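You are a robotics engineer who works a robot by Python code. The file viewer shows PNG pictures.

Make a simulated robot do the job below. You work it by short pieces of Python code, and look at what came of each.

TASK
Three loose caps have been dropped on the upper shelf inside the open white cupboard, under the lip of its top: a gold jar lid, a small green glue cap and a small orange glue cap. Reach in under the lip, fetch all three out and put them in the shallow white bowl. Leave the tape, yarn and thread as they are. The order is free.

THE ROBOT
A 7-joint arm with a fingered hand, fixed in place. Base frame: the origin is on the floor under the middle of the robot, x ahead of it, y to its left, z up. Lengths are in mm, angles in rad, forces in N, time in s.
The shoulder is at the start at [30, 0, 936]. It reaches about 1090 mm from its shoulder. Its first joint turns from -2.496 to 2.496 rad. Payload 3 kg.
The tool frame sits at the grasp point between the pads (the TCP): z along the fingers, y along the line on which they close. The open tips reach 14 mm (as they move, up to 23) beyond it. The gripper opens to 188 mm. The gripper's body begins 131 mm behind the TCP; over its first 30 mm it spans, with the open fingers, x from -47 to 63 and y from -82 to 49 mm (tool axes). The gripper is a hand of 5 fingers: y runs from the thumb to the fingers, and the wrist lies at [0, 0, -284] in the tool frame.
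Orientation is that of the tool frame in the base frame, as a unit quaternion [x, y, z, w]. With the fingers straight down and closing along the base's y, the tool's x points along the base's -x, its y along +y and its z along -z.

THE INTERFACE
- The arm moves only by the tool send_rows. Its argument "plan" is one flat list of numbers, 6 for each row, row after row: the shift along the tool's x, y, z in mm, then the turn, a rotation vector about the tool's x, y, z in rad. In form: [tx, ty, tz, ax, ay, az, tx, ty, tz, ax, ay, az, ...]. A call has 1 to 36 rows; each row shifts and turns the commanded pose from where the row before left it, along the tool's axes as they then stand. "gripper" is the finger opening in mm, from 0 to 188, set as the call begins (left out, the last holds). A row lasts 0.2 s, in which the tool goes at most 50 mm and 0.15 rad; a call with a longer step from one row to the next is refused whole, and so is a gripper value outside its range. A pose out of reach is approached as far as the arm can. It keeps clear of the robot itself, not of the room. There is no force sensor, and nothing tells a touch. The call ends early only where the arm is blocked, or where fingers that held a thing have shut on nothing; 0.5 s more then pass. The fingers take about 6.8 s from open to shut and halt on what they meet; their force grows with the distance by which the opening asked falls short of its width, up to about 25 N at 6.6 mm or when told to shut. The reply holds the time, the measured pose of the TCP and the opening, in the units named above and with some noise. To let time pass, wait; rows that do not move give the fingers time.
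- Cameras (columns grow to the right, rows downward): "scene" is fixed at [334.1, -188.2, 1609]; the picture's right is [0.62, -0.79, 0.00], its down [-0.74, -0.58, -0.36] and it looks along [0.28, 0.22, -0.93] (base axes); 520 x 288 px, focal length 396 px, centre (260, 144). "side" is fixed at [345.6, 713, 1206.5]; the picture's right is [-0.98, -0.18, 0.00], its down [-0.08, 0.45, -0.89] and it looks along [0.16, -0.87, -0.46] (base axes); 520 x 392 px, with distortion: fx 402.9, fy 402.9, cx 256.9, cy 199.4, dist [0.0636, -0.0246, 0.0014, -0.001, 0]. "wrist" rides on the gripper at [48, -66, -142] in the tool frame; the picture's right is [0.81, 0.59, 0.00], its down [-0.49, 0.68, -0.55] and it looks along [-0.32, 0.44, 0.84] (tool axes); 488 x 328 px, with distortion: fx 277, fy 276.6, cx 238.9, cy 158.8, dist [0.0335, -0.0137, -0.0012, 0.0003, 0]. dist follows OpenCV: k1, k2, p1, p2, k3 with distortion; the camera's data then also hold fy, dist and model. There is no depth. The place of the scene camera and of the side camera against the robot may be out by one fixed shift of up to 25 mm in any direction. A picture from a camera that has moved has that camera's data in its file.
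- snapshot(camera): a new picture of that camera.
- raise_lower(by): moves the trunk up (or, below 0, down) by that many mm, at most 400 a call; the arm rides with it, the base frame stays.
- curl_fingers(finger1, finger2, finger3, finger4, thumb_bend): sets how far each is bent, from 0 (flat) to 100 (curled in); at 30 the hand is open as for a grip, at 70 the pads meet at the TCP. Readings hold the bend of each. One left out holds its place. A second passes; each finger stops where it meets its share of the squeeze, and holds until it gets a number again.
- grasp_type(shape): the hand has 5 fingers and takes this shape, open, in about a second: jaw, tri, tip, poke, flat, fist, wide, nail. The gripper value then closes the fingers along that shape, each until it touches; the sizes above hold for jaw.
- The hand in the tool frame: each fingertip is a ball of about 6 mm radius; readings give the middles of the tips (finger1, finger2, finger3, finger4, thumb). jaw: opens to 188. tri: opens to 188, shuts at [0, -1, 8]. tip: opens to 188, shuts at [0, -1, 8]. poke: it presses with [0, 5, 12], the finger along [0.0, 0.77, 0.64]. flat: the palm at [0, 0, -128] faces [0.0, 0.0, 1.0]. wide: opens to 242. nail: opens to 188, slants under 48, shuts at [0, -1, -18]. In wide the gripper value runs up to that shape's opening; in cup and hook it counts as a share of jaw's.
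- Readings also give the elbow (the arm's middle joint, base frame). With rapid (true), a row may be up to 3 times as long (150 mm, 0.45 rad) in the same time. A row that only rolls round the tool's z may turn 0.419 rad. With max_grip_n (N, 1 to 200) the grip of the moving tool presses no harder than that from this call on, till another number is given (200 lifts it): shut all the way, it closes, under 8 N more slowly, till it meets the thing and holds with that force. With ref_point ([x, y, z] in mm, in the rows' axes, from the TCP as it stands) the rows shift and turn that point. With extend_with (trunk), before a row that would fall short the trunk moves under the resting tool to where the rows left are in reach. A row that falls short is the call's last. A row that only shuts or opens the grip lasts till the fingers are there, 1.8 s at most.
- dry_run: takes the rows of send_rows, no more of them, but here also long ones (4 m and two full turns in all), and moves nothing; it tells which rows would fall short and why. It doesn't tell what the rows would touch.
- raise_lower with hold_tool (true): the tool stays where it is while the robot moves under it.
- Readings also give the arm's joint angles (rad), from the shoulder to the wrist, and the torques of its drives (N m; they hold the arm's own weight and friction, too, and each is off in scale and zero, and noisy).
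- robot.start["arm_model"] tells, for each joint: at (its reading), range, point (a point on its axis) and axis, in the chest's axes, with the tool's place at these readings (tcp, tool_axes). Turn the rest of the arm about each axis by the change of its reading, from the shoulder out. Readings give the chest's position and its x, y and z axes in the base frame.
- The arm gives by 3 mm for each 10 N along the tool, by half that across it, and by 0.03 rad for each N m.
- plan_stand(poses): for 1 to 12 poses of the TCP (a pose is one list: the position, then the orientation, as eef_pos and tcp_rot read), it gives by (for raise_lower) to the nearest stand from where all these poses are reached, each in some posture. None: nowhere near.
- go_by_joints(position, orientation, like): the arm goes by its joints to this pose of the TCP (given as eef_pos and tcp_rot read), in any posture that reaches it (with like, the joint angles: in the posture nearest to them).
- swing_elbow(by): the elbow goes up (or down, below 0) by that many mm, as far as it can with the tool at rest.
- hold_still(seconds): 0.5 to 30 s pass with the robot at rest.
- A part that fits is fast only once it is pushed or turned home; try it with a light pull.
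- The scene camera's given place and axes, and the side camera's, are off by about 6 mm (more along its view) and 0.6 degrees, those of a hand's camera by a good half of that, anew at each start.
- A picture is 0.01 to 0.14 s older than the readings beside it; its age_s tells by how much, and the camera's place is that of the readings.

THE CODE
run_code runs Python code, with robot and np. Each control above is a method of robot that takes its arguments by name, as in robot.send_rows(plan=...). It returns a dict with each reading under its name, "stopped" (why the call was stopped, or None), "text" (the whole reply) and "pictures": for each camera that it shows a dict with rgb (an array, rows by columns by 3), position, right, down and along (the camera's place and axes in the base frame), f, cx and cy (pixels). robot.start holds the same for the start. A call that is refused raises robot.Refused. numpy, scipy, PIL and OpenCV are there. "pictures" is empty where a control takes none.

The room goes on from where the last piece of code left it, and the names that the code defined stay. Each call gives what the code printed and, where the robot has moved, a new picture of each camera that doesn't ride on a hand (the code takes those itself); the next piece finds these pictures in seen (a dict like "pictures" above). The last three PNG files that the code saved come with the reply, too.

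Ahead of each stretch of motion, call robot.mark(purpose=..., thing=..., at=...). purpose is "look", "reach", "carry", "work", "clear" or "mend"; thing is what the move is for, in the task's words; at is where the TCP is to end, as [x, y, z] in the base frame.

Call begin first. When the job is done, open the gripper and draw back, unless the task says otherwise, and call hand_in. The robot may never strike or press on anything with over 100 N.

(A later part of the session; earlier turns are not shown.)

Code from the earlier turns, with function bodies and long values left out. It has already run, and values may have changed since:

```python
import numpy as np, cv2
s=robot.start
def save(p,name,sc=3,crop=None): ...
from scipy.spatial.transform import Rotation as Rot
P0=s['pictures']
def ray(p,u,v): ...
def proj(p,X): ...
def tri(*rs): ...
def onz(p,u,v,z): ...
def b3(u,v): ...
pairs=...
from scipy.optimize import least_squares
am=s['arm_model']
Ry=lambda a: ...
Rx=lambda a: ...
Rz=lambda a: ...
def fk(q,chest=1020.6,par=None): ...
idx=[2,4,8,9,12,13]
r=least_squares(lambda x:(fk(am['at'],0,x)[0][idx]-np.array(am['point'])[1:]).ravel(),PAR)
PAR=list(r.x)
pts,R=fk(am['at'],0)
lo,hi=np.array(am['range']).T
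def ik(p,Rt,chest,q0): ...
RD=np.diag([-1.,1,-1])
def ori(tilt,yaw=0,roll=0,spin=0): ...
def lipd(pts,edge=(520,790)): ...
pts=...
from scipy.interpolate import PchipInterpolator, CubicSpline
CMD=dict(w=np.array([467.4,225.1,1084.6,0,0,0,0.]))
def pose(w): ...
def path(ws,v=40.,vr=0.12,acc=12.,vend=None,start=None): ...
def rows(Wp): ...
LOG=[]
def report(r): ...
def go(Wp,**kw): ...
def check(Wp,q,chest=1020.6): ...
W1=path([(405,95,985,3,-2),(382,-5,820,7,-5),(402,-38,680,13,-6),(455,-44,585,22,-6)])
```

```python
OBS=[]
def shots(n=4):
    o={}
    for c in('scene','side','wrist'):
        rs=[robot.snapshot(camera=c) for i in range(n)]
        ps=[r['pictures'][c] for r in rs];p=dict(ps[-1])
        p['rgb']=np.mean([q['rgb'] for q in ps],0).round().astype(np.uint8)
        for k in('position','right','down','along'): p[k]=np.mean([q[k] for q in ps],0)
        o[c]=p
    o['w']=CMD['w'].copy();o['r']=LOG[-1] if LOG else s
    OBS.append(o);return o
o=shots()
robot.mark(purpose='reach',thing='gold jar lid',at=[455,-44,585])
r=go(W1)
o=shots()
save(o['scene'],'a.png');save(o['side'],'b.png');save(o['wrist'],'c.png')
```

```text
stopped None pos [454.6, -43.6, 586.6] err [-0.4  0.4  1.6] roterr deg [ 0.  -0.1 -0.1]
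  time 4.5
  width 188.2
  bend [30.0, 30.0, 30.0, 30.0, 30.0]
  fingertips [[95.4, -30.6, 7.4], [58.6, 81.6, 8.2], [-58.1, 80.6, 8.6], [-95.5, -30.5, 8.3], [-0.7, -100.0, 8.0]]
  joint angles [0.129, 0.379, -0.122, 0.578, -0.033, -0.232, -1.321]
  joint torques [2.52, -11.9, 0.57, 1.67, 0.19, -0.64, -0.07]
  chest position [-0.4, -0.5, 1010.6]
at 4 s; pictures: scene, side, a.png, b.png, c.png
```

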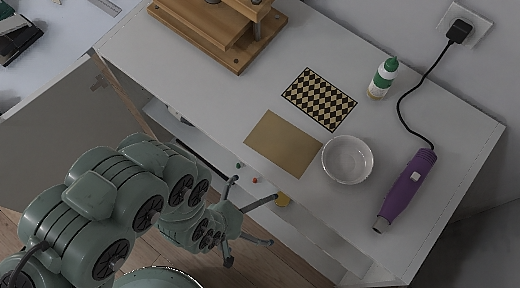

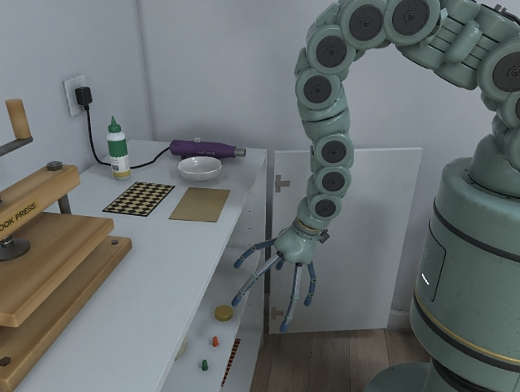

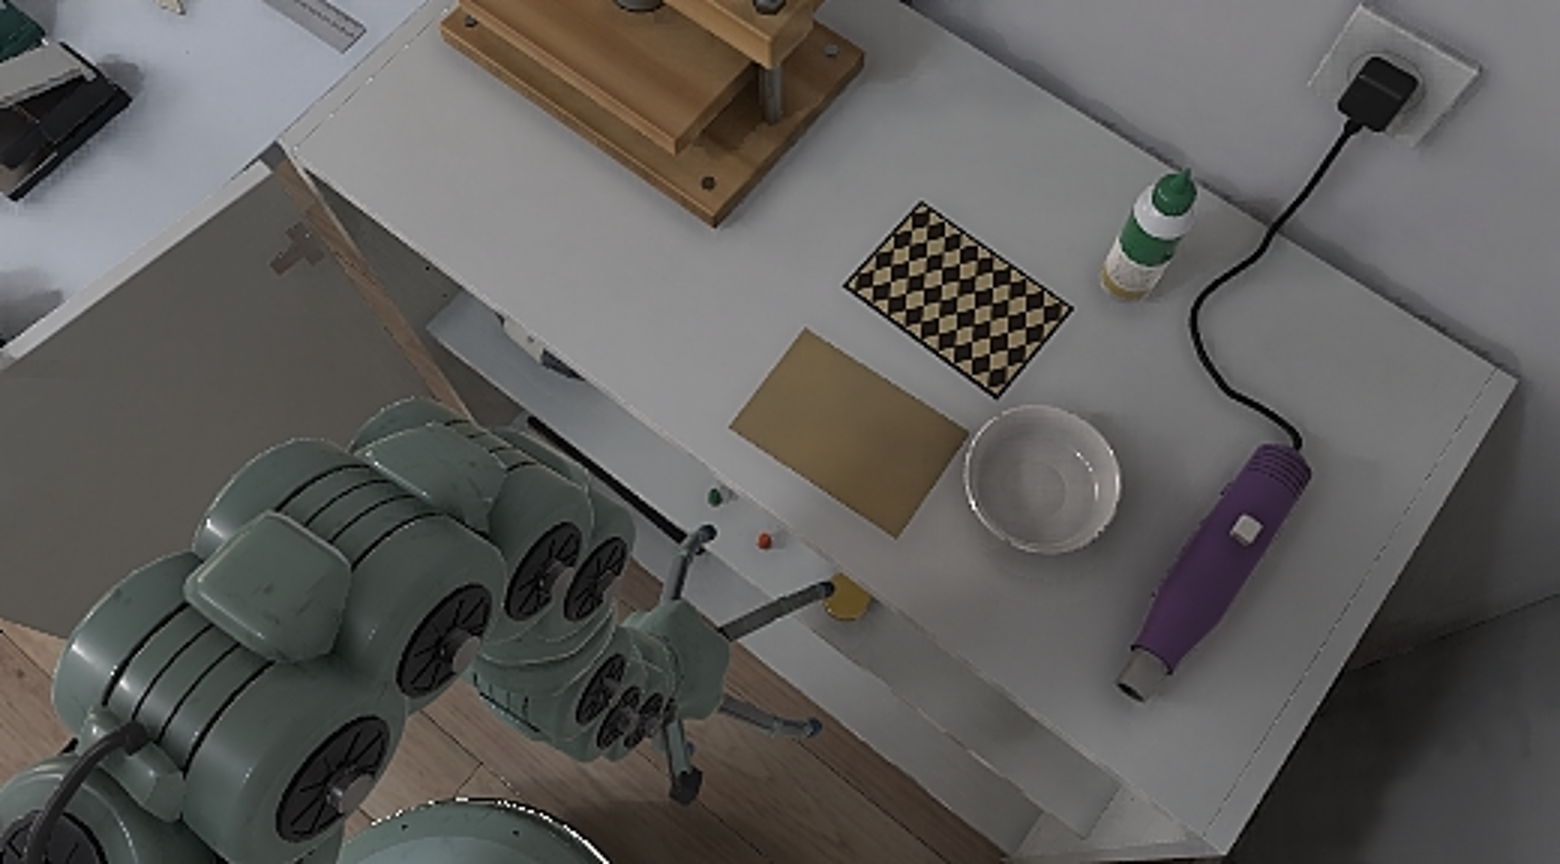

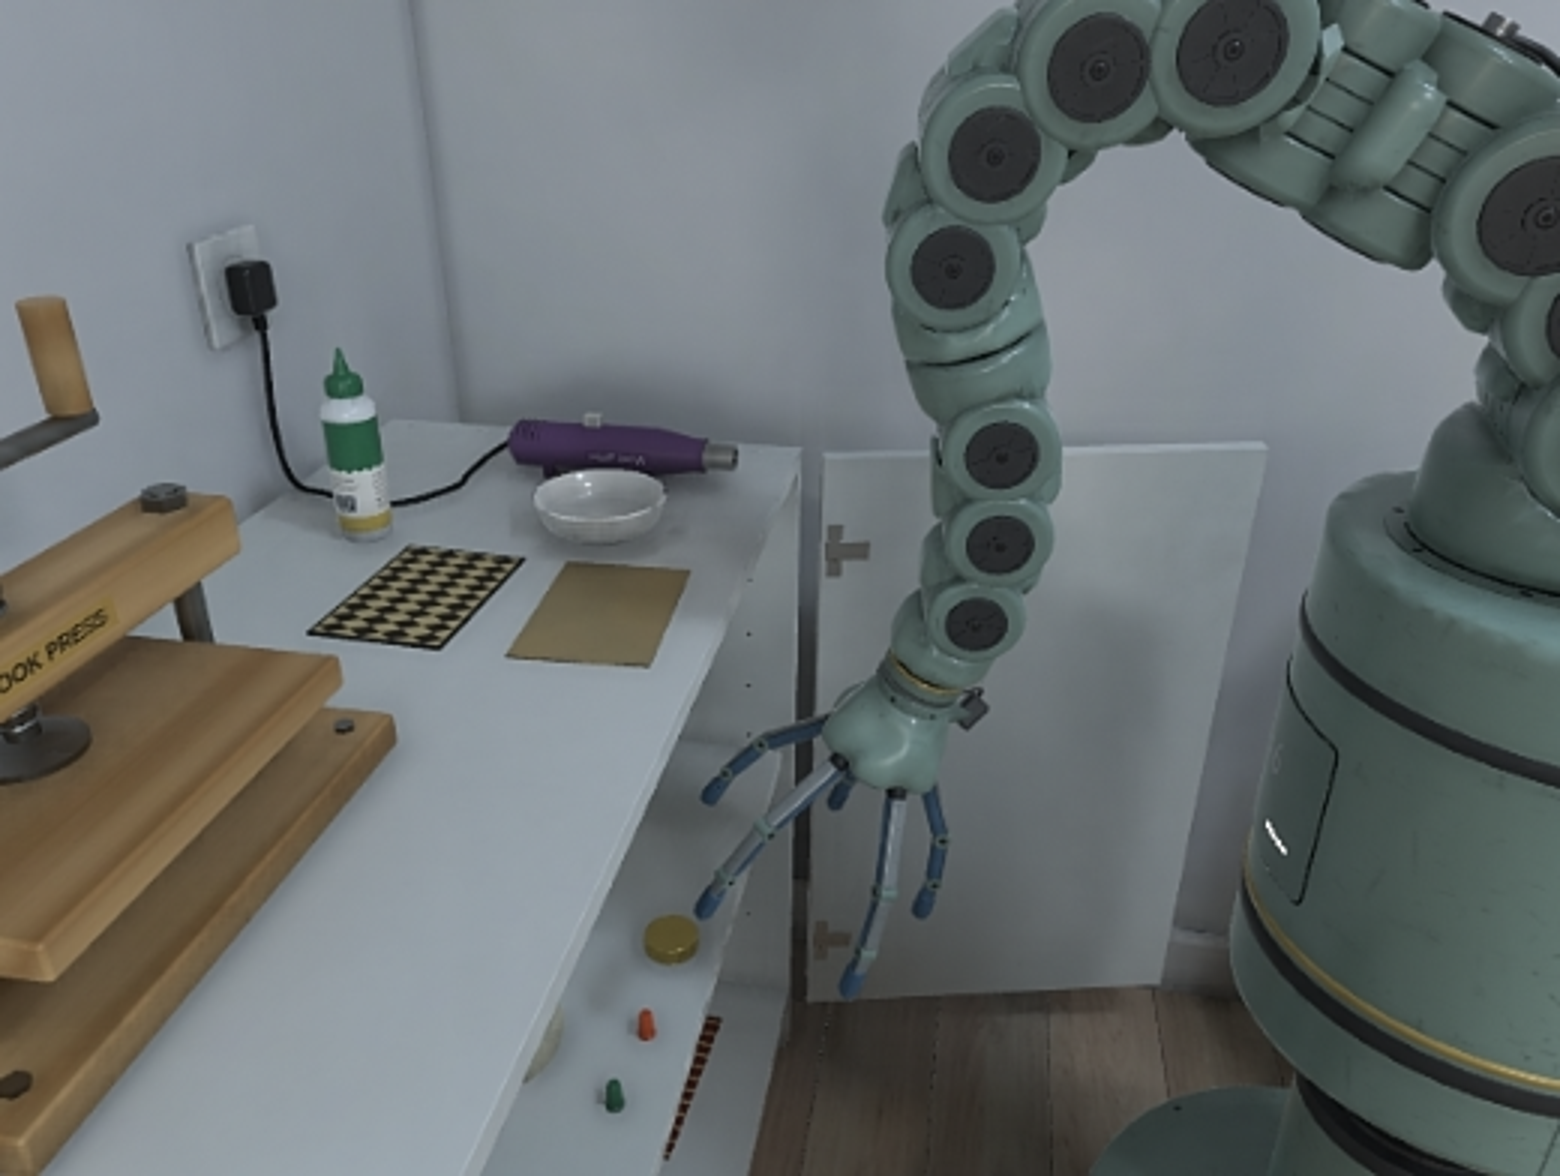

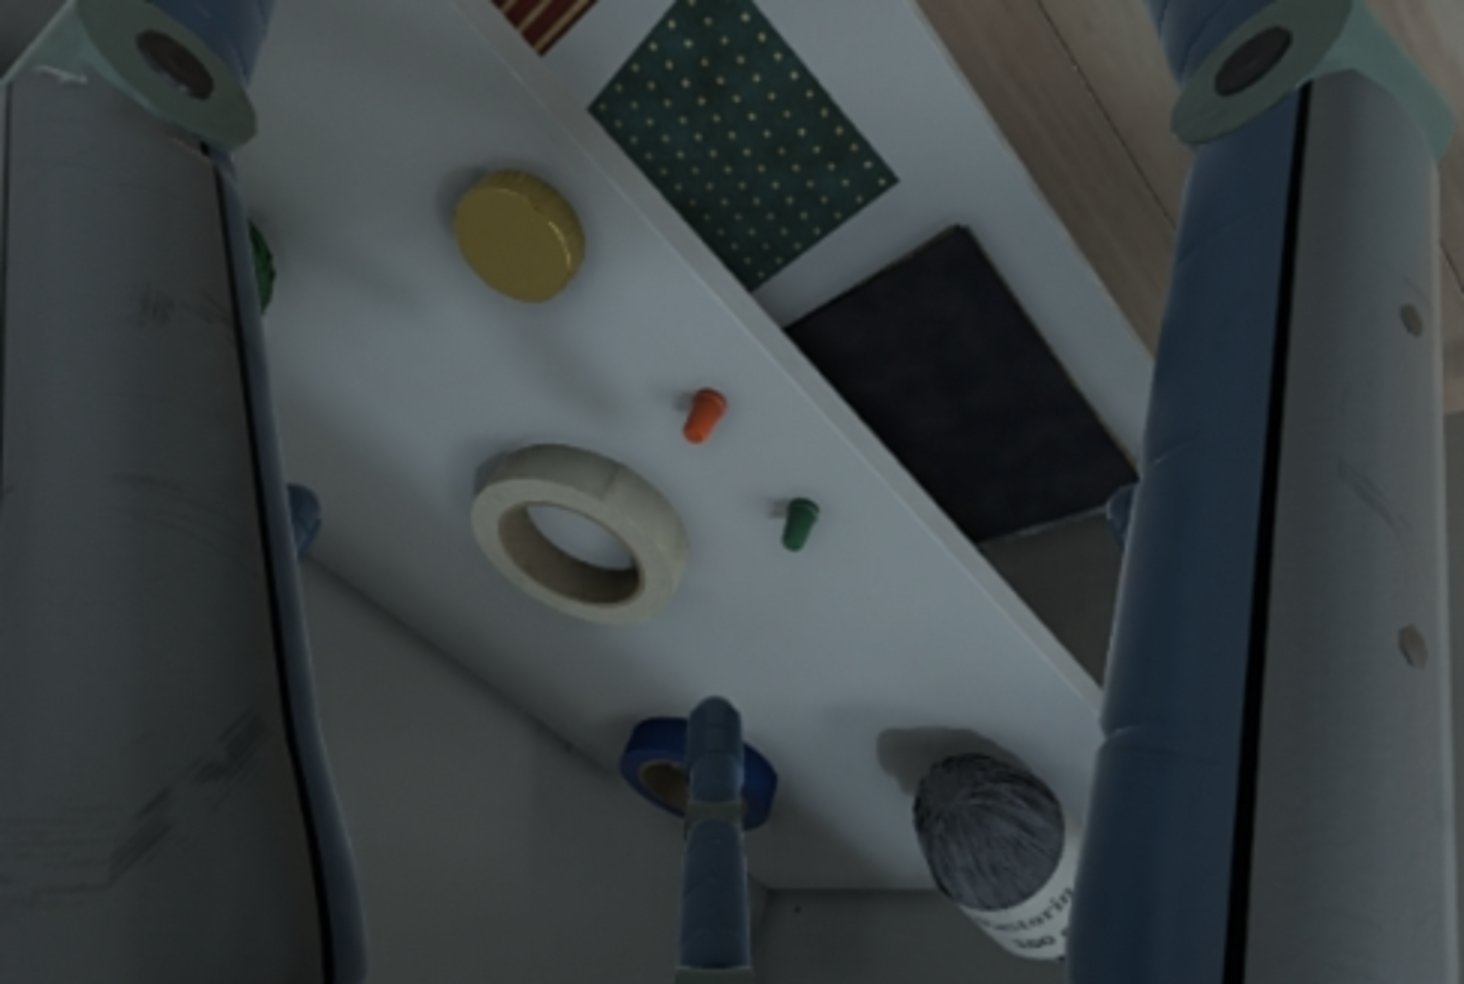

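```python
def gam(p,g=0.7): return (255*(p['rgb']/255.)**g).astype(np.uint8)
save(gam(o['wrist']),'a.png',10,(140,50,290,190));save(gam(o['side']),'b.png',12,(195,240,325,340));save(gam(o['scene']),'c.png',12,(210,155,300,275))
def tipsw(r,w=None):
    return Rot.from_quat(r['tcp_rot']).apply(r['fingertips'])+r['eef_pos']
print((proj(o['side'],tipsw(r))-(195,240)+.5)*12);print((proj(o['scene'],tipsw(r))-(210,155)+.5)*12)
for i in range(4):
    rr=robot.snapshot(camera='wrist');print(rr.keys(),rr['pictures']['wrist']['position'],rr.get('eef_pos'))
```

```text
[[1349.   687.8]
 [1058.2  991.4]
 [ 497.8  687.8]
 [ 516.3  251.9]
 [1007.5  272.2]]
[[ 250.9 1180.7]
 [   5.1  697.4]
 [ 344.4  309.9]
 [ 823.5  531. ]
 [ 770.7 1087.7]]
dict_keys(['stopped', 'text', 'taken', 'pictures']) [ 350.1 -101.   700.2] None
dict_keys(['stopped', 'text', 'taken', 'pictures']) [ 350.1 -101.   700.2] None
dict_keys(['stopped', 'text', 'taken', 'pictures']) [ 350.1 -101.   700.2] None
dict_keys(['stopped', 'text', 'taken', 'pictures']) [ 350.1 -101.   700.2] None
at 4 s; pictures: a.png, b.png, c.png
```

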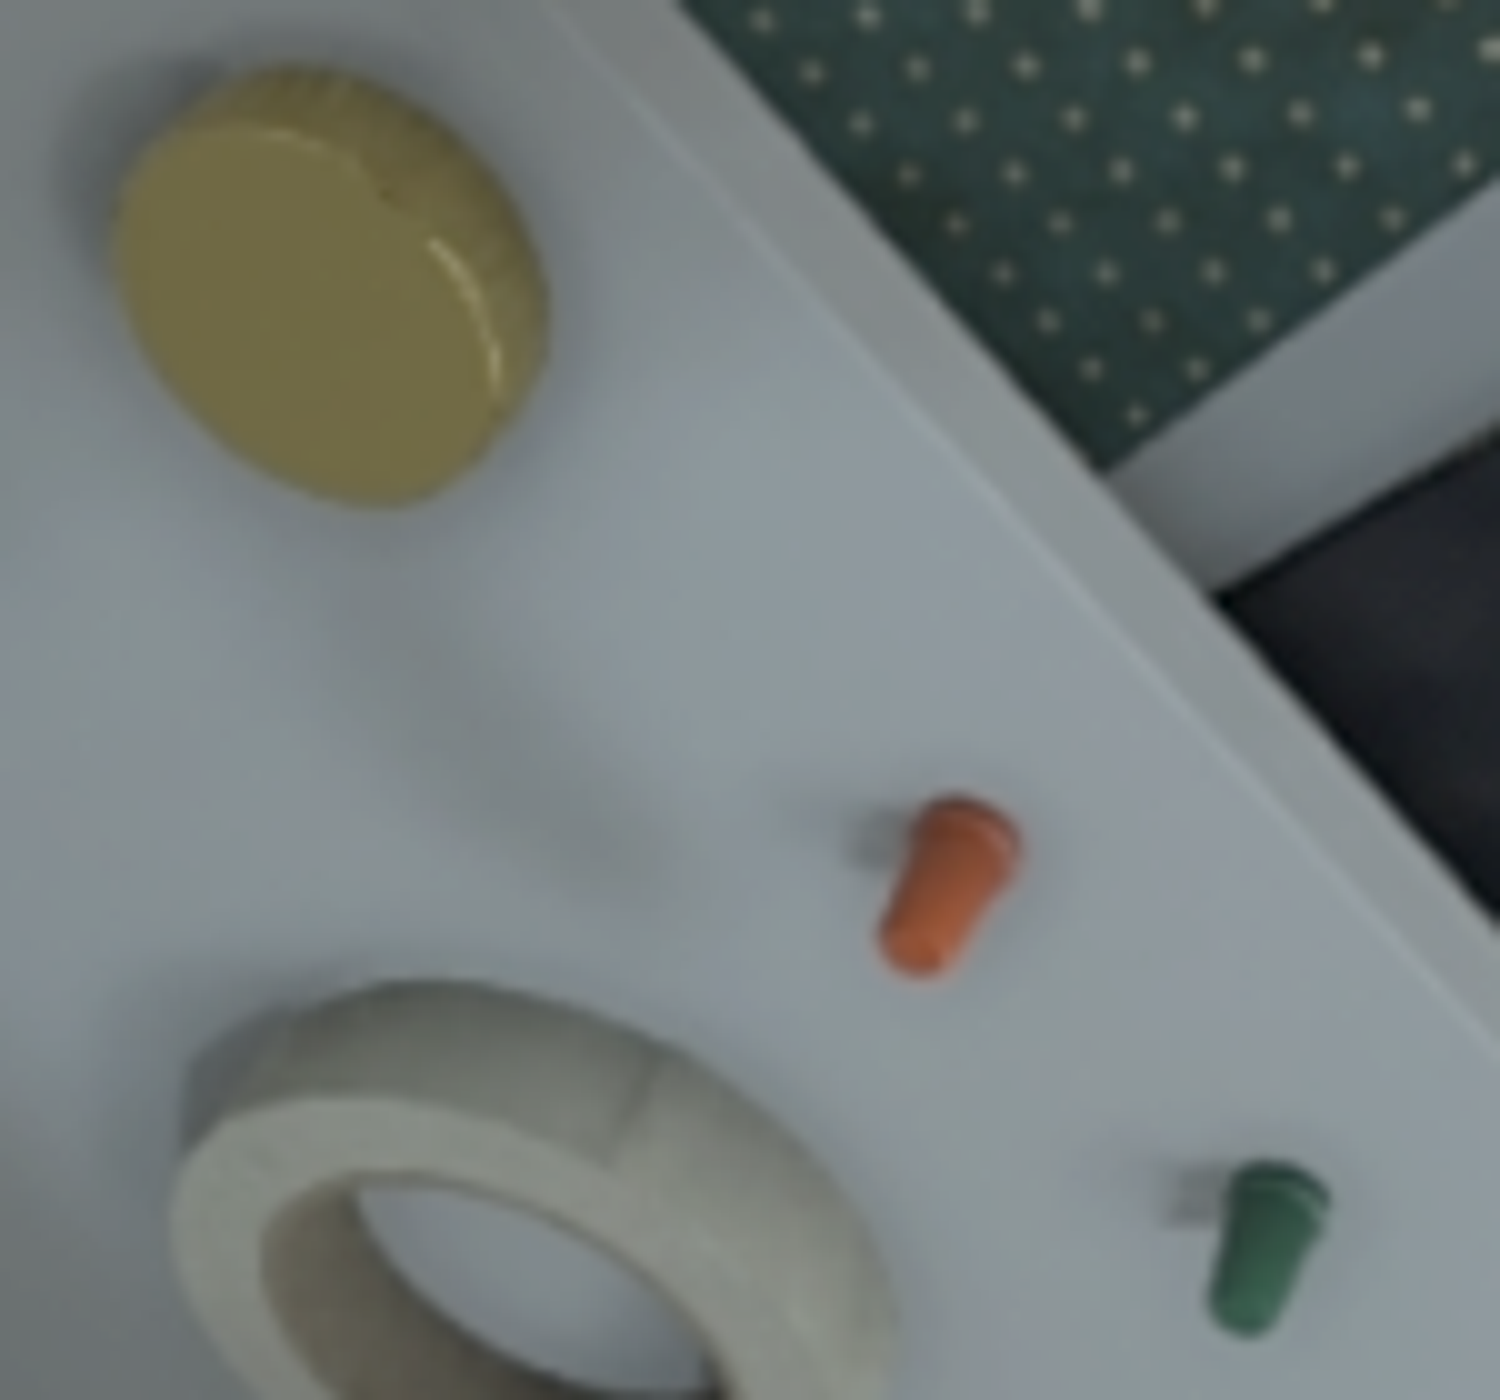

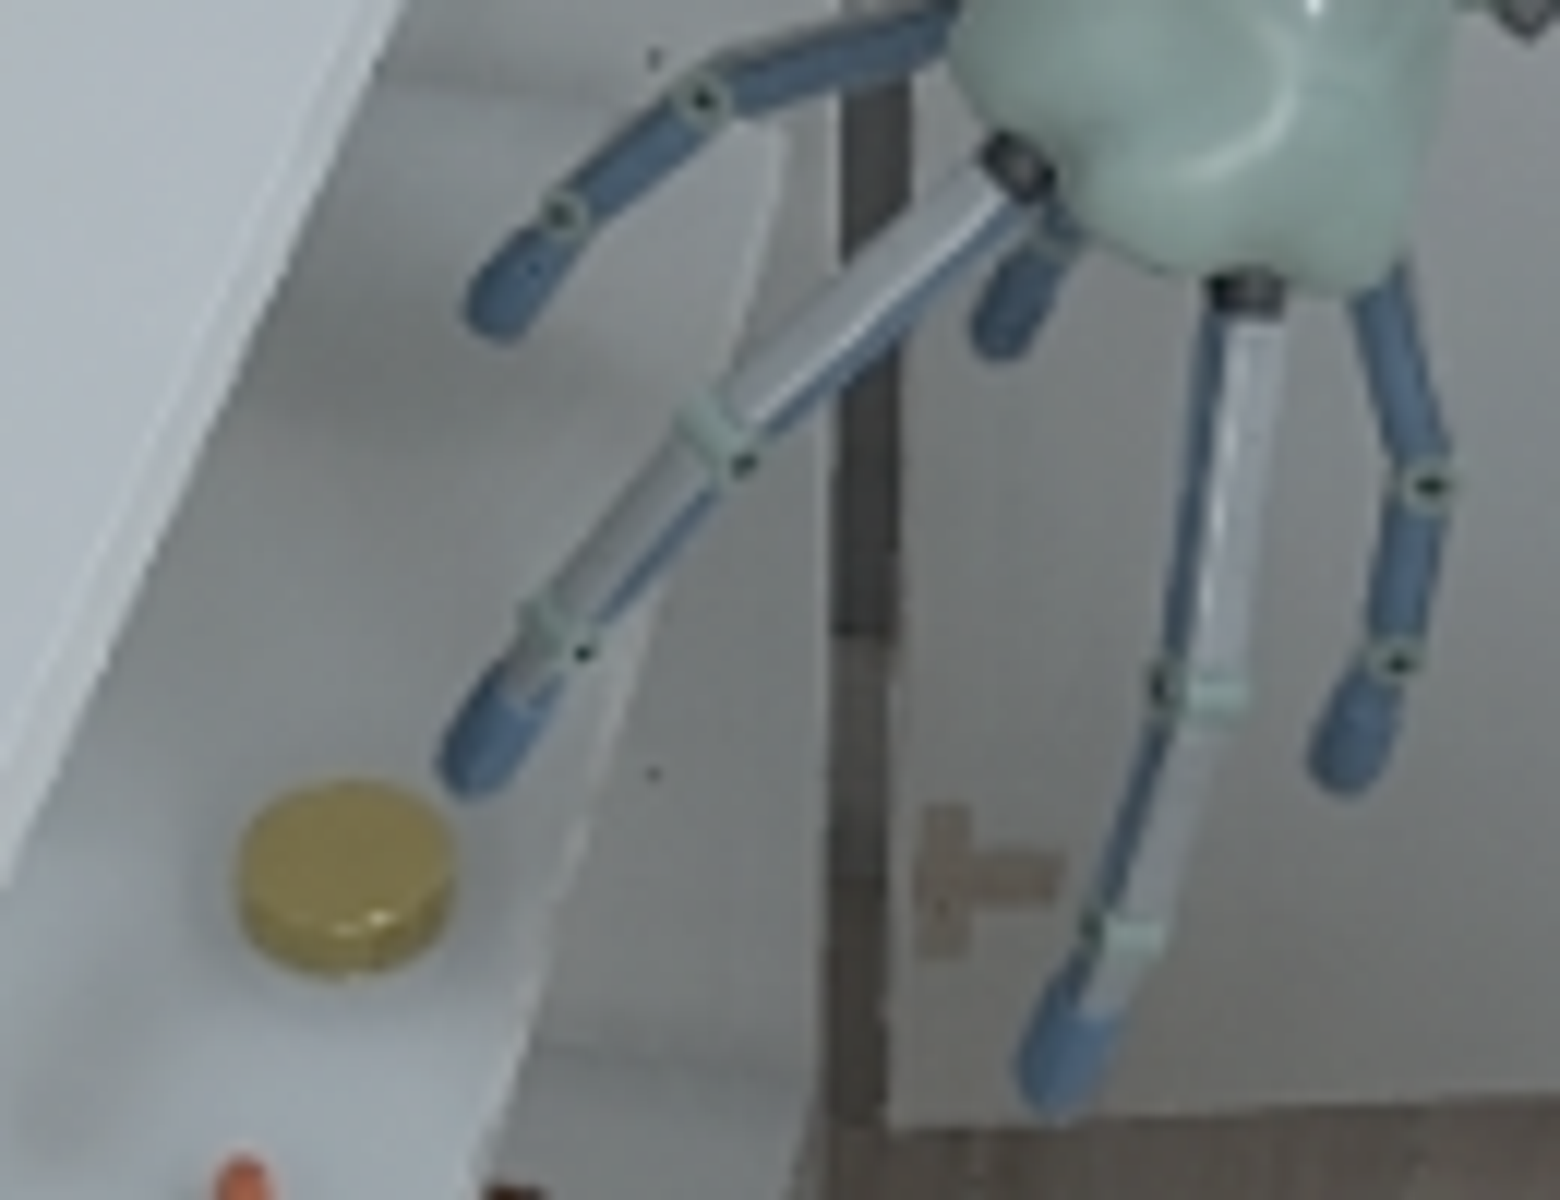

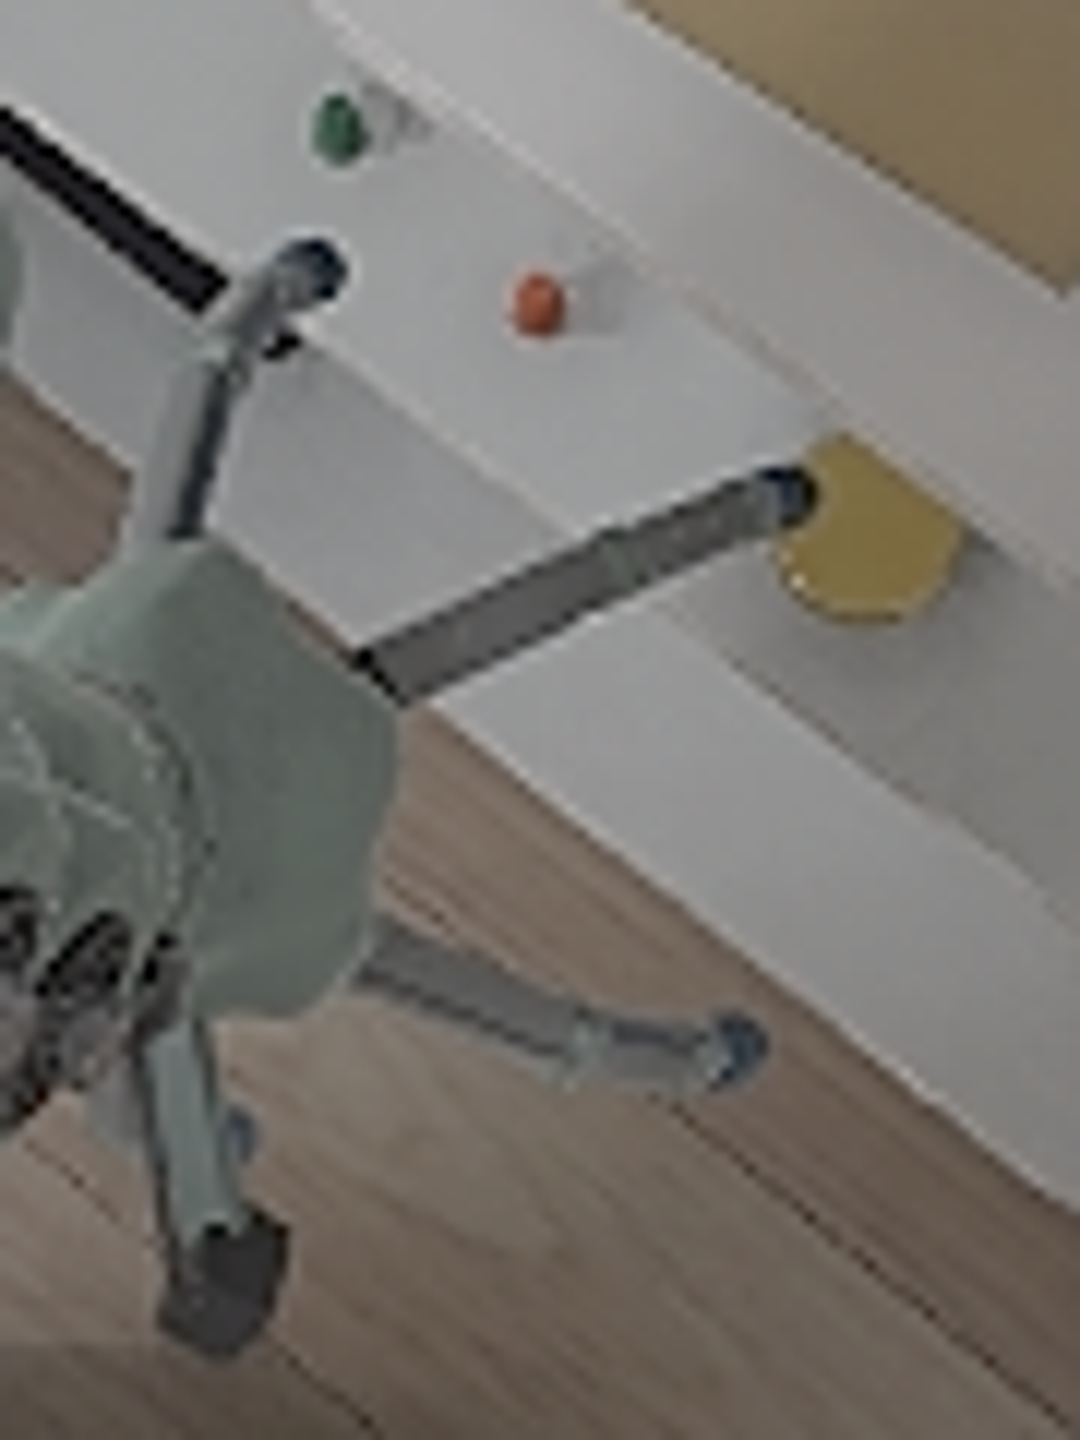

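```python
def z_(u,v,sc,x0=0,y0=0): return np.array([(u+.5)/sc-.5+x0,(v+.5)/sc-.5+y0])
ANG=np.radians([-18,54,126,198,270]);TIP0=np.c_[100*np.cos(ANG),100*np.sin(ANG),np.full(5,8.)]
# wrist camera in tool frame
def toolpose(o): return np.array(o['r']['eef_pos'],float),Rot.from_quat(o['r']['tcp_rot']).as_matrix()
for oo in OBS:
    p,Rm=toolpose(oo);c=oo['wrist'];print(Rm.T@(c['position']-p),[np.round(Rm.T@c[k],4).tolist() for k in('right','down','along')])
# observations: (obs idx, cam, kind, key, uv, sigma)
M=[]
for i,uv in {0:(1188,797),1:(893,983),2:(128,927),4:(738,680)}.items(): M.append((0,'side','tool',TIP0[i],z_(*uv,7,145,0),.7))
for i,uv in {0:(525,836),1:(275,403),3:(1208,185),4:(1132,688)}.items(): M.append((0,'scene','tool',TIP0[i],z_(*uv,8,10,0),.7))
for i,uv in {0:(1342,765),1:(1052,1082),2:(471,766),3:(497,313),4:(1000,334)}.items(): M.append((1,'side','tool',TIP0[i],z_(*uv,12,195,240),.4))
for i,uv in {0:(229,1137),2:(320,267),3:(790,494),4:(741,1044)}.items(): M.append((1,'scene','tool',TIP0[i],z_(*uv,12,210,155),.4))
for i,uv in {1:(1136,511),2:(715,724),3:(294,511)}.items(): M.append((1,'wrist','tool',TIP0[i],z_(*uv,3),1.))
PT={}
for k,(a,b) in pairs.items():
    if k in('green','orange','lid top'): continue
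    PT[k]=tri(ray(P0['scene'],*b3(*a)),ray(P0['side'],*b3(*b)))[0]
    M.append((0,'scene','pt',k,z_(*a,3),.6));M.append((0,'side','pt',k,z_(*b,3),.6))
M.append((0,'wrist','pt','press',z_(277,311,3),.6))
for k,(a,b) in {'top corner L':((279,138),(876,527)),'shelf corner L':((427,326),(800,309)),'press2':((471,22),(600,614))}.items():
    PT[k]=tri(ray(P0['scene'],*b3(*a)),ray(P0['wrist'],*b3(*b)))[0]
    M.append((0,'scene','pt',k,z_(*a,3),.8));M.append((0,'wrist','pt',k,z_(*b,3),.8))
DIRS=np.c_[np.cos(np.arange(16)*np.pi/8),np.sin(np.arange(16)*np.pi/8)]
def blob(p,name,uv,rad):
    x0,y0=max(0,int(uv[0]-rad)),max(0,int(uv[1]-rad));im=p['rgb'][y0:int(uv[1]+rad),x0:int(uv[0]+rad)].astype(np.float32)
    R_,G,B=im[...,0],im[...,1],im[...,2];S=R_+G+B+1
    f={'lid':(R_+G)/2-B,'orange':R_-(G+B)/2,'green':G-R_*1.35}[name]
    f=cv2.resize(f,None,fx=8,fy=8,interpolation=cv2.INTER_CUBIC)
    cy,cx=int((uv[1]-y0+.5)*8),int((uv[0]-x0+.5)*8)
    bg=np.median(np.r_[f[0],f[-1],f[:,0],f[:,-1]]);fg=np.median(f[cy-8:cy+8,cx-8:cx+8])
    n,l=cv2.connectedComponents((f>bg+.45*(fg-bg)).astype(np.uint8));m=l==l[cy,cx]
    yy,xx=np.nonzero(m);P=np.c_[(xx+.5)/8-.5+x0,(yy+.5)/8-.5+y0]
    return (P@DIRS.T).max(0)
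SIL=[]
def addsil(i,c,name,uv,rad,sig=.5,use=None): SIL.append((i,c,name,blob(OBS[i][c],name,uv,rad),sig,np.ones(16) if use is None else use))
addsil(1,'wrist','lid',(173,79),30);addsil(1,'wrist','orange',(234.5,138),15);addsil(1,'wrist','green',(266,174),15)
addsil(0,'side','lid',(223,313),14);addsil(0,'side','orange',(215,341),9);addsil(0,'side','green',(204.5,365),9)
addsil(0,'scene','orange',(254.5,180),6);addsil(0,'scene','green',(237.7,165.5),6);addsil(0,'scene','lid',(281,199),13,use=(DIRS@[.6,-.8]<.3)*1.)
TH=np.arange(48)*np.pi/24;CIR=np.c_[np.cos(TH),np.sin(TH),0*TH]
def model(name,V):
    zs=V['zs'][0]
    if name=='lid': r_,h=V['lidsz'];prof=[(r_,0),(r_,h-1.2),(r_-1.2,h)]
    else: r0,r1,h=V['capsz'];prof=[(r0,0),(r0,3),(r1,h-2),(r1-2,h)]
    return np.concatenate([CIR*a+[*V[name],zs+b] for a,b in prof])
V0=dict(shift=np.zeros(3),scene=np.zeros(6),side=np.zeros(6),wrist=np.zeros(6),zs=np.array([452.]),zt=np.array([806.]),lid=np.array([580,-74.]),orange=np.array([578,24.]),green=np.array([582,94.]),lidsz=np.array([24,14.]),capsz=np.array([7,5,24.]))
V0.update({'P'+k:v for k,v in PT.items()})
def tp(i,V):
    p,Rm=toolpose(OBS[i]);d=V.get('T%d'%i,np.zeros(6));return p+d[:3],Rot.from_rotvec(np.radians(d[3:])).as_matrix()@Rm
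CW=[np.mean([toolpose(oo)[1].T@(oo['wrist']['position']-toolpose(oo)[0]) for oo in OBS],0),
    Rot.from_matrix([toolpose(oo)[1].T@np.array([oo['wrist'][k] for k in('right','down','along')]).T for oo in OBS]).mean().as_matrix()]
def cam(i,c,V):
    i=i%len(OBS);p=dict(OBS[i][c]);d=V[c]
    if c=='wrist':
        t,Rm=tp(i,V);A=Rm@CW[1];pos=t+Rm@CW[0]
    else: A=np.array([p[k] for k in('right','down','along')]).T;pos=p['position']+V['shift']
    p['position']=pos+A@d[:3];A=A@Rot.from_rotvec(np.radians(d[3:])).as_matrix()
    p['right'],p['down'],p['along']=A.T;return p
def solve(V,verbose=True):
    V=dict(V)
    for i in range(len(OBS)): V.setdefault('T%d'%i,np.zeros(6))
    ks=list(V);sz=np.cumsum([0]+[len(V[k]) for k in ks])
    un=lambda x:{k:x[sz[j]:sz[j+1]] for j,k in enumerate(ks)}
    def f(x,det=False):
        V=un(x);res=[V['shift']/12,V['scene']/[4,4,7,.4,.4,.4],V['side']/[4,4,7,.4,.4,.4],V['wrist']/[2.5,2.5,4,.25,.25,.25]]
        res+=[V['T%d'%i]/[.5,.5,.5,.1,.1,.1] for i in range(len(OBS))]
        C={};D=[]
        def gc(i,c):
            if (i,c) not in C: C[i,c]=cam(i,c,V)
            return C[i,c]
        for i,c,kind,k,uv,sg in M:
            if kind=='tool': t,Rm=tp(i,V);X=t+Rm@k
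            else: X=V['P'+k]
            e=proj(gc(i,c),X)[0]-uv;res.append(e/sg);D.append((i,c,k,e))
        for i,c,name,sup,sg,use in SIL:
            e=((proj(gc(i,c),model(name,V))@DIRS.T).max(0)-sup)*use;res.append(e/sg/1.5);D.append((i,c,name,e))
        for k in V:
            if k[:4] in('Pcar','Pchk','Ptop'): res.append((V[k][2:]-V['zt']-(k[:4]!='Ptop'))/1.)
            if k[:6]=='Pshelf': res.append((V[k][2:]-V['zs'])/2.)
        return D if det else np.concatenate(res)
    r=least_squares(f,np.concatenate([V[k] for k in ks]),loss='soft_l1',f_scale=2,x_scale='jac',max_nfev=30)
    sd=un(np.sqrt(np.diag(np.linalg.pinv(r.jac.T@r.jac))));V=un(r.x)
    for k in ks:
        if verbose or k[0] not in 'PT': print(k,np.round(V[k],2).tolist(),'+-',sd[k])
    for d in f(r.x,True):
        if np.abs(d[3]).max()>(1.0): print(d)
    return V
V=solve(V0)
```

```text
[  48.4  -66.4 -143.1] [[0.8091, 0.5875, 0.0009], [-0.4911, 0.6773, -0.5477], [-0.3225, 0.4428, 0.8367]]
[  48.   -68.1 -142. ] [[0.8098, 0.5867, 0.0006], [-0.4911, 0.6785, -0.5463], [-0.321, 0.442, 0.8376]]
shift [4.25, -8.09, 8.67] +- [3.2 3.9 3.8]
scene [-2.24, 0.22, -5.38, -0.4, -0.03, 0.07] +- [3.5 3.2 4.  0.1 0.1 0.1]
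side [-2.07, -0.65, 8.87, -0.03, 0.36, -0.4] +- [3.1 3.4 4.4 0.1 0.1 0.1]
wrist [1.22, 4.85, -0.04, 0.03, 0.0, -0.02] +- [0.9 0.8 0.8 0.2 0.2 0.1]
zs [450.98] +- [1.1]
zt [800.38] +- [1.]
lid [579.69, -85.93] +- [0.9 0.9]
orange [574.11, 14.07] +- [0.8 0.8]
green [578.99, 83.19] +- [0.8 0.8]
lidsz [23.44, 14.64] +- [0.4 1.1]
capsz [6.8, 4.67, 23.47] +- [0.3 0.5 1. ]
Pbowl rim [652.76, -179.12, 835.21] +- [1.4 1.6 1.9]
Pcard1 [555.38, 26.18, 801.57] +- [1.1 1.3 1.1]
Pcard2 [563.91, -121.5, 801.5] +- [1.2 1.4 1.2]
Pcard3 [654.3, 31.12, 801.14] +- [1.2 1.4 1.2]
Pcard4 [661.01, -116.27, 801.56] +- [1.3 1.5 1.2]
Pchk1 [700.56, 29.6, 801.27] +- [1.3 1.4 1.2]
Pchk2 [696.92, -117.34, 801.47] +- [1.4 1.5 1.2]
Pchk3 [794.43, -121.27, 801.61] +- [1.5 1.6 1.3]
Pchk4 [799.84, 26.39, 801.27] +- [1.4 1.5 1.2]
Ptop corner R [523.2, -415.36, 800.11] +- [1.6 1.6 1.3]
Pshelf corner R [536.72, -399.82, 449.52] +- [1.7 2.  2.2]
Ppress [698.23, 160.22, 824.1] +- [1.2 1.1 1.4]
Pglue tip [838.82, -138.55, 953.63] +- [1.7 1.7 1.7]
Ptop corner L [525.11, 475.62, 800.35] +- [1.7 2.2 1.4]
Pshelf corner L [537.03, 456.06, 450.88] +- [2.4 2.7 2.3]
Ppress2 [695.82, 411.13, 828.33] +- [ 6.2  7.1 10.1]
T0 [-0.08, -0.26, -0.27, -0.02, -0.02, -0.01] +- [0.5 0.5 0.5 0.1 0.1 0.1]
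T1 [0.07, 0.27, 0.25, -0.01, 0.0, 0.03] +- [0.5 0.5 0.5 0.1 0.1 0.1]
(1, 'wrist', array([-58.8,  80.9,   8. ]), array([-0. , -1.4]))
at 4 s; pictures: none, as the robot has not moved
```

```python
cw=cam(1,'wrist',V)
for z in(451,470,490): print('green thing',onz(cw,*z_(275,270,3),z))
for uv in[(475,515),(690,580),(540,478),(630,622)]: print('tape',onz(cw,*z_(*uv,3),475))
print('yarn',onz(cw,*z_(970,755,3),470))
for uv in[(620,90),(900,400),(1440,990)]: print('edge',onz(cw,*z_(*uv,10,140,50),451))
for uv in [(450,272),(600,390),(900,612),(1150,798)]: print('lip',onz(cam(0,'scene',V),*b3(*uv),800.4))
robot.mark(purpose='reach',thing='gold jar lid',at=[578,-60,468])
r=robot.curl_fingers(finger2=69,finger3=68,thumb_bend=43);LOG.append(r);report(r)
o=shots()
save(o['side'],'b.png',8,(190,220,340,380));save(gam(o['wrist']),'c.png')
```

```text
green thing [ 706.9 -147.   451. ]
green thing [ 680.1 -143.2  470. ]
green thing [ 652.  -139.1  490. ]
tape [722.3  -5.5 475. ]
tape [644.1  81.2 475. ]
tape [661.8  -5.  475. ]
tape [707.2  94.4 475. ]
yarn [601.8 261.7 470. ]
edge [535.7 -80.5 451. ]
edge [535.8 -36.8 451. ]
edge [535.4  62.7 451. ]
lip [522.5 279.  800.4]
lip [519.5 121.5 800.4]
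lip [ 522.  -154.5  800.4]
lip [ 523.4 -358.5  800.4]
stopped None pos [455.1, -43.5, 586.4] err [0.1 0.5 1.4] roterr deg [ 0.1 -0.2 -0. ]
  time 5.7
  width 97.5
  bend [30.0, 55.0, 55.0, 30.0, 35.0]
  fingertips [[95.4, -30.6, 7.4], [23.2, 32.0, 14.0], [-22.8, 31.8, 13.7], [-95.5, -30.5, 8.3], [0.4, -91.1, 8.1]]
  joint angles [0.131, 0.379, -0.124, 0.578, -0.033, -0.232, -1.321]
  joint torques [2.1, -11.55, 0.89, 1.17, 0.15, -0.5, -0.11]
  chest position [-0.4, -0.4, 1010.9]
at 6 s; pictures: scene, side, b.png, c.png
```

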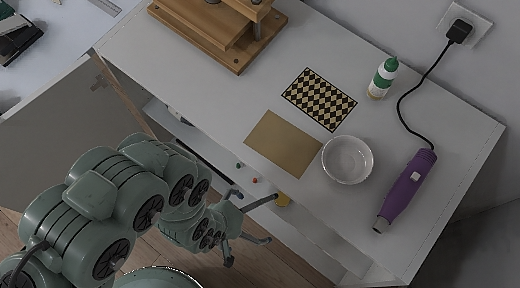

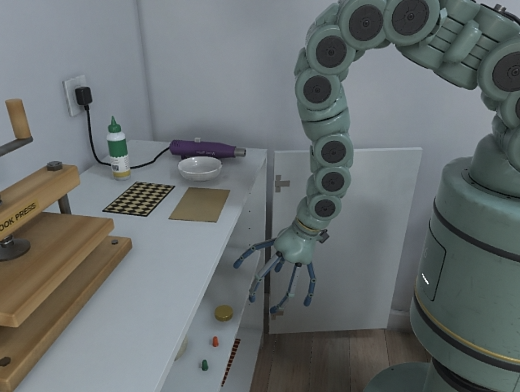

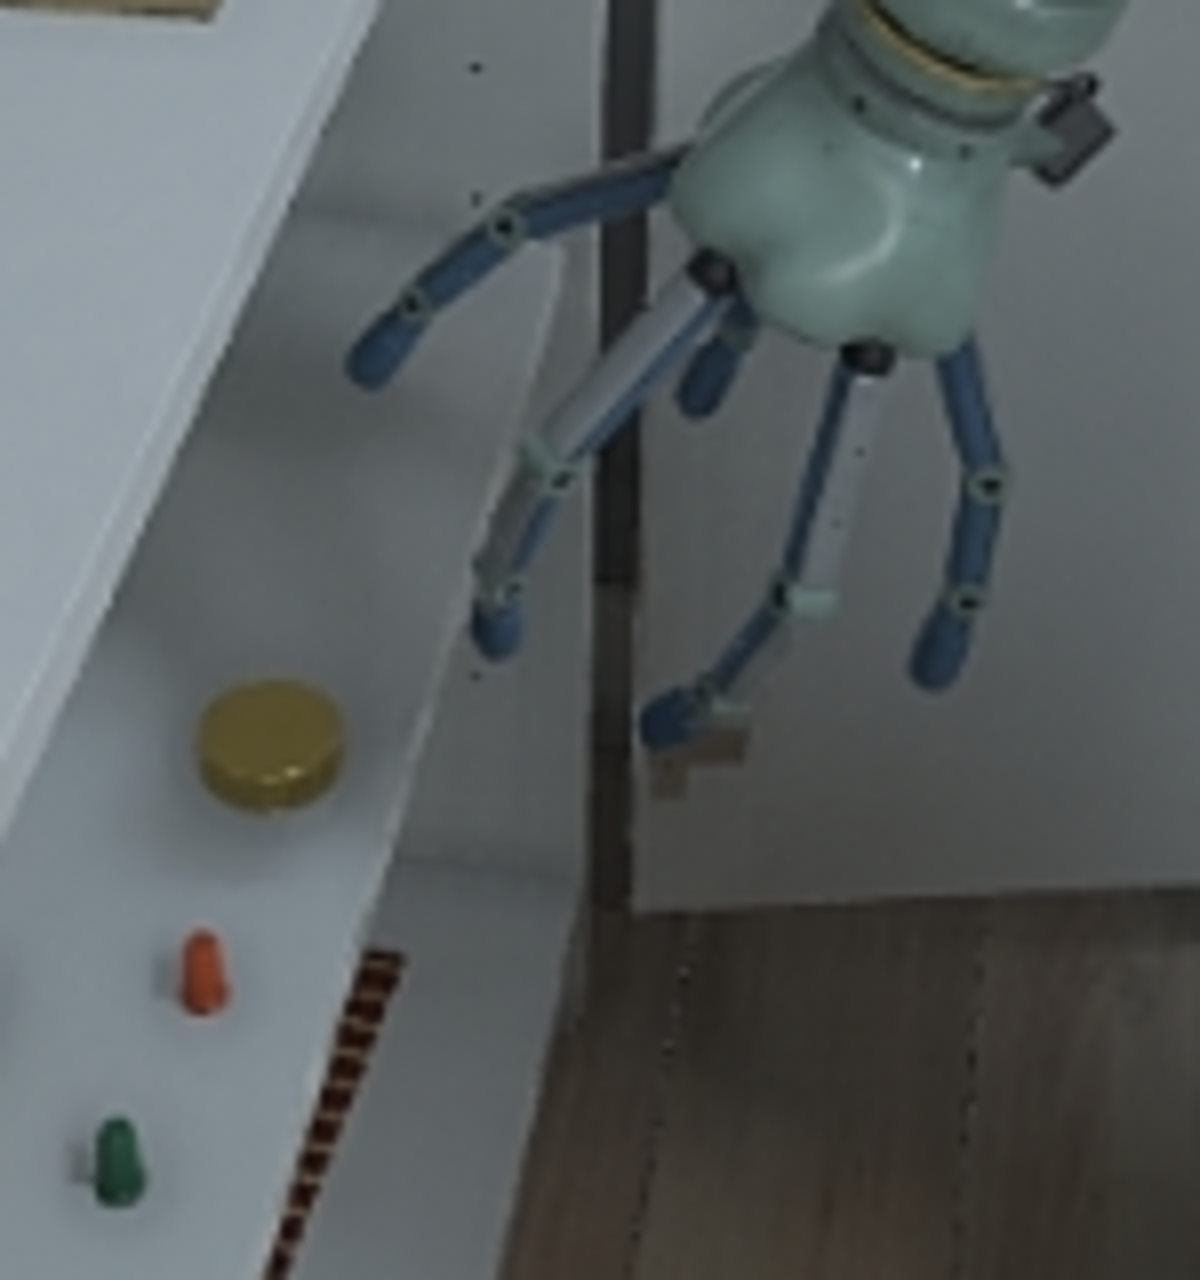

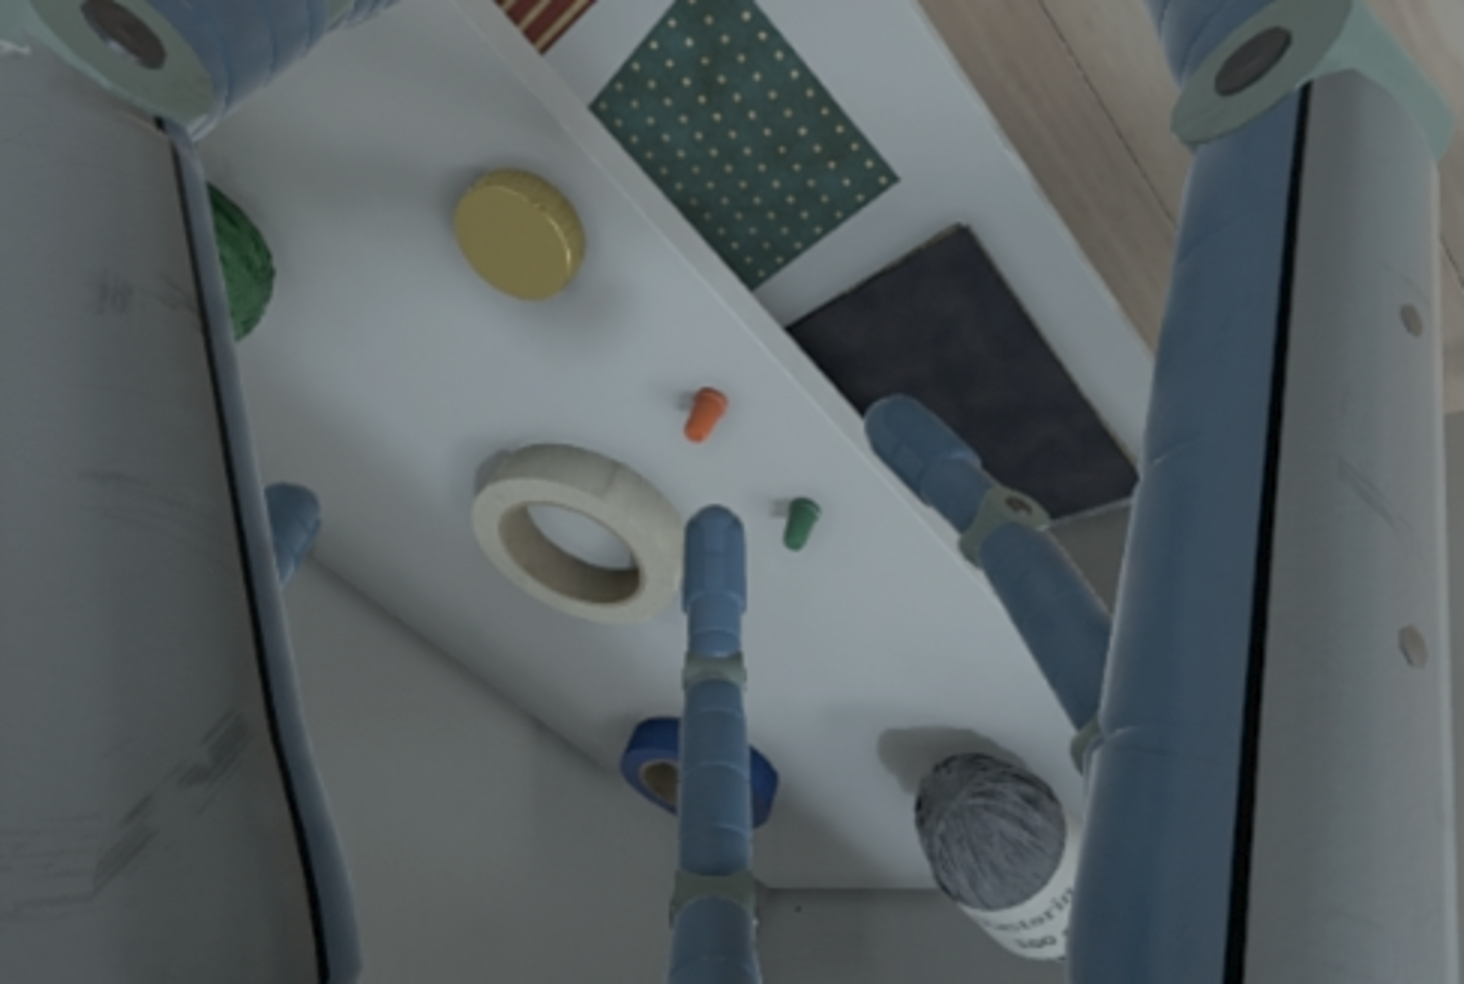

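```python
W=path([(515,-50,538,23.5,-6,-3),(563,-55,497,24,-6,-5)],v=30,acc=10)
check(W[-1:],r['joint angles'],1010)
robot.mark(purpose='reach',thing='gold jar lid',at=[563,-55,497])
r=go(W)
o=shots()
save(o['scene'],'a.png');save(o['side'],'b.png',5,(150,130,380,392));save(gam(o['wrist']),'c.png')
print(tipsw(r));pts,_=fk(r['joint angles'],r['chest position'][2]);print(pts[8:],lipd(pts))
```

```text
[563. -55. 497.  24.  -6.  -5.   0.] [0.03, 0.5, -0.0, 0.4, 0.29, -0.13, -1.81] 0.0 74
stopped None pos [563.9, -54.6, 497.6] err [0.9 0.4 0.6] roterr deg [-0.  -0.1 -0.2]
  time 7.8
  width 87.8
  bend [30.0, 69.0, 68.0, 30.0, 45.0]
  fingertips [[95.4, -30.6, 7.4], [5.1, 6.4, 7.6], [-6.0, 9.1, 8.1], [-95.5, -30.5, 8.3], [-0.2, -69.6, 7.6]]
  joint angles [0.227, 0.515, -0.178, 0.384, 0.469, -0.124, -1.824]
  joint torques [2.46, -13.16, 0.46, -0.19, -0.07, -0.53, -0.11]
  chest position [0.5, 0.6, 1018.4]
[[ 476.6  -79.7  454.7]
 [ 563.   -48.9  488.1]
 [ 573.6  -47.   491.9]
 [ 650.9  -91.9  531.6]
 [ 559.6 -124.5  496.8]]
[[415.8 -11.9 989.9]
 [419.4 -12.  929.5]
 [422.8 -12.  873.2]
 [433.4 -14.6 813.6]
 [450.9 -19.6 755.8]
 [474.8 -27.  701.2]
 [563.8 -54.4 497.7]] 72.99306164946856
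at 8 s; pictures: scene, side, a.png, b.png, c.png
```

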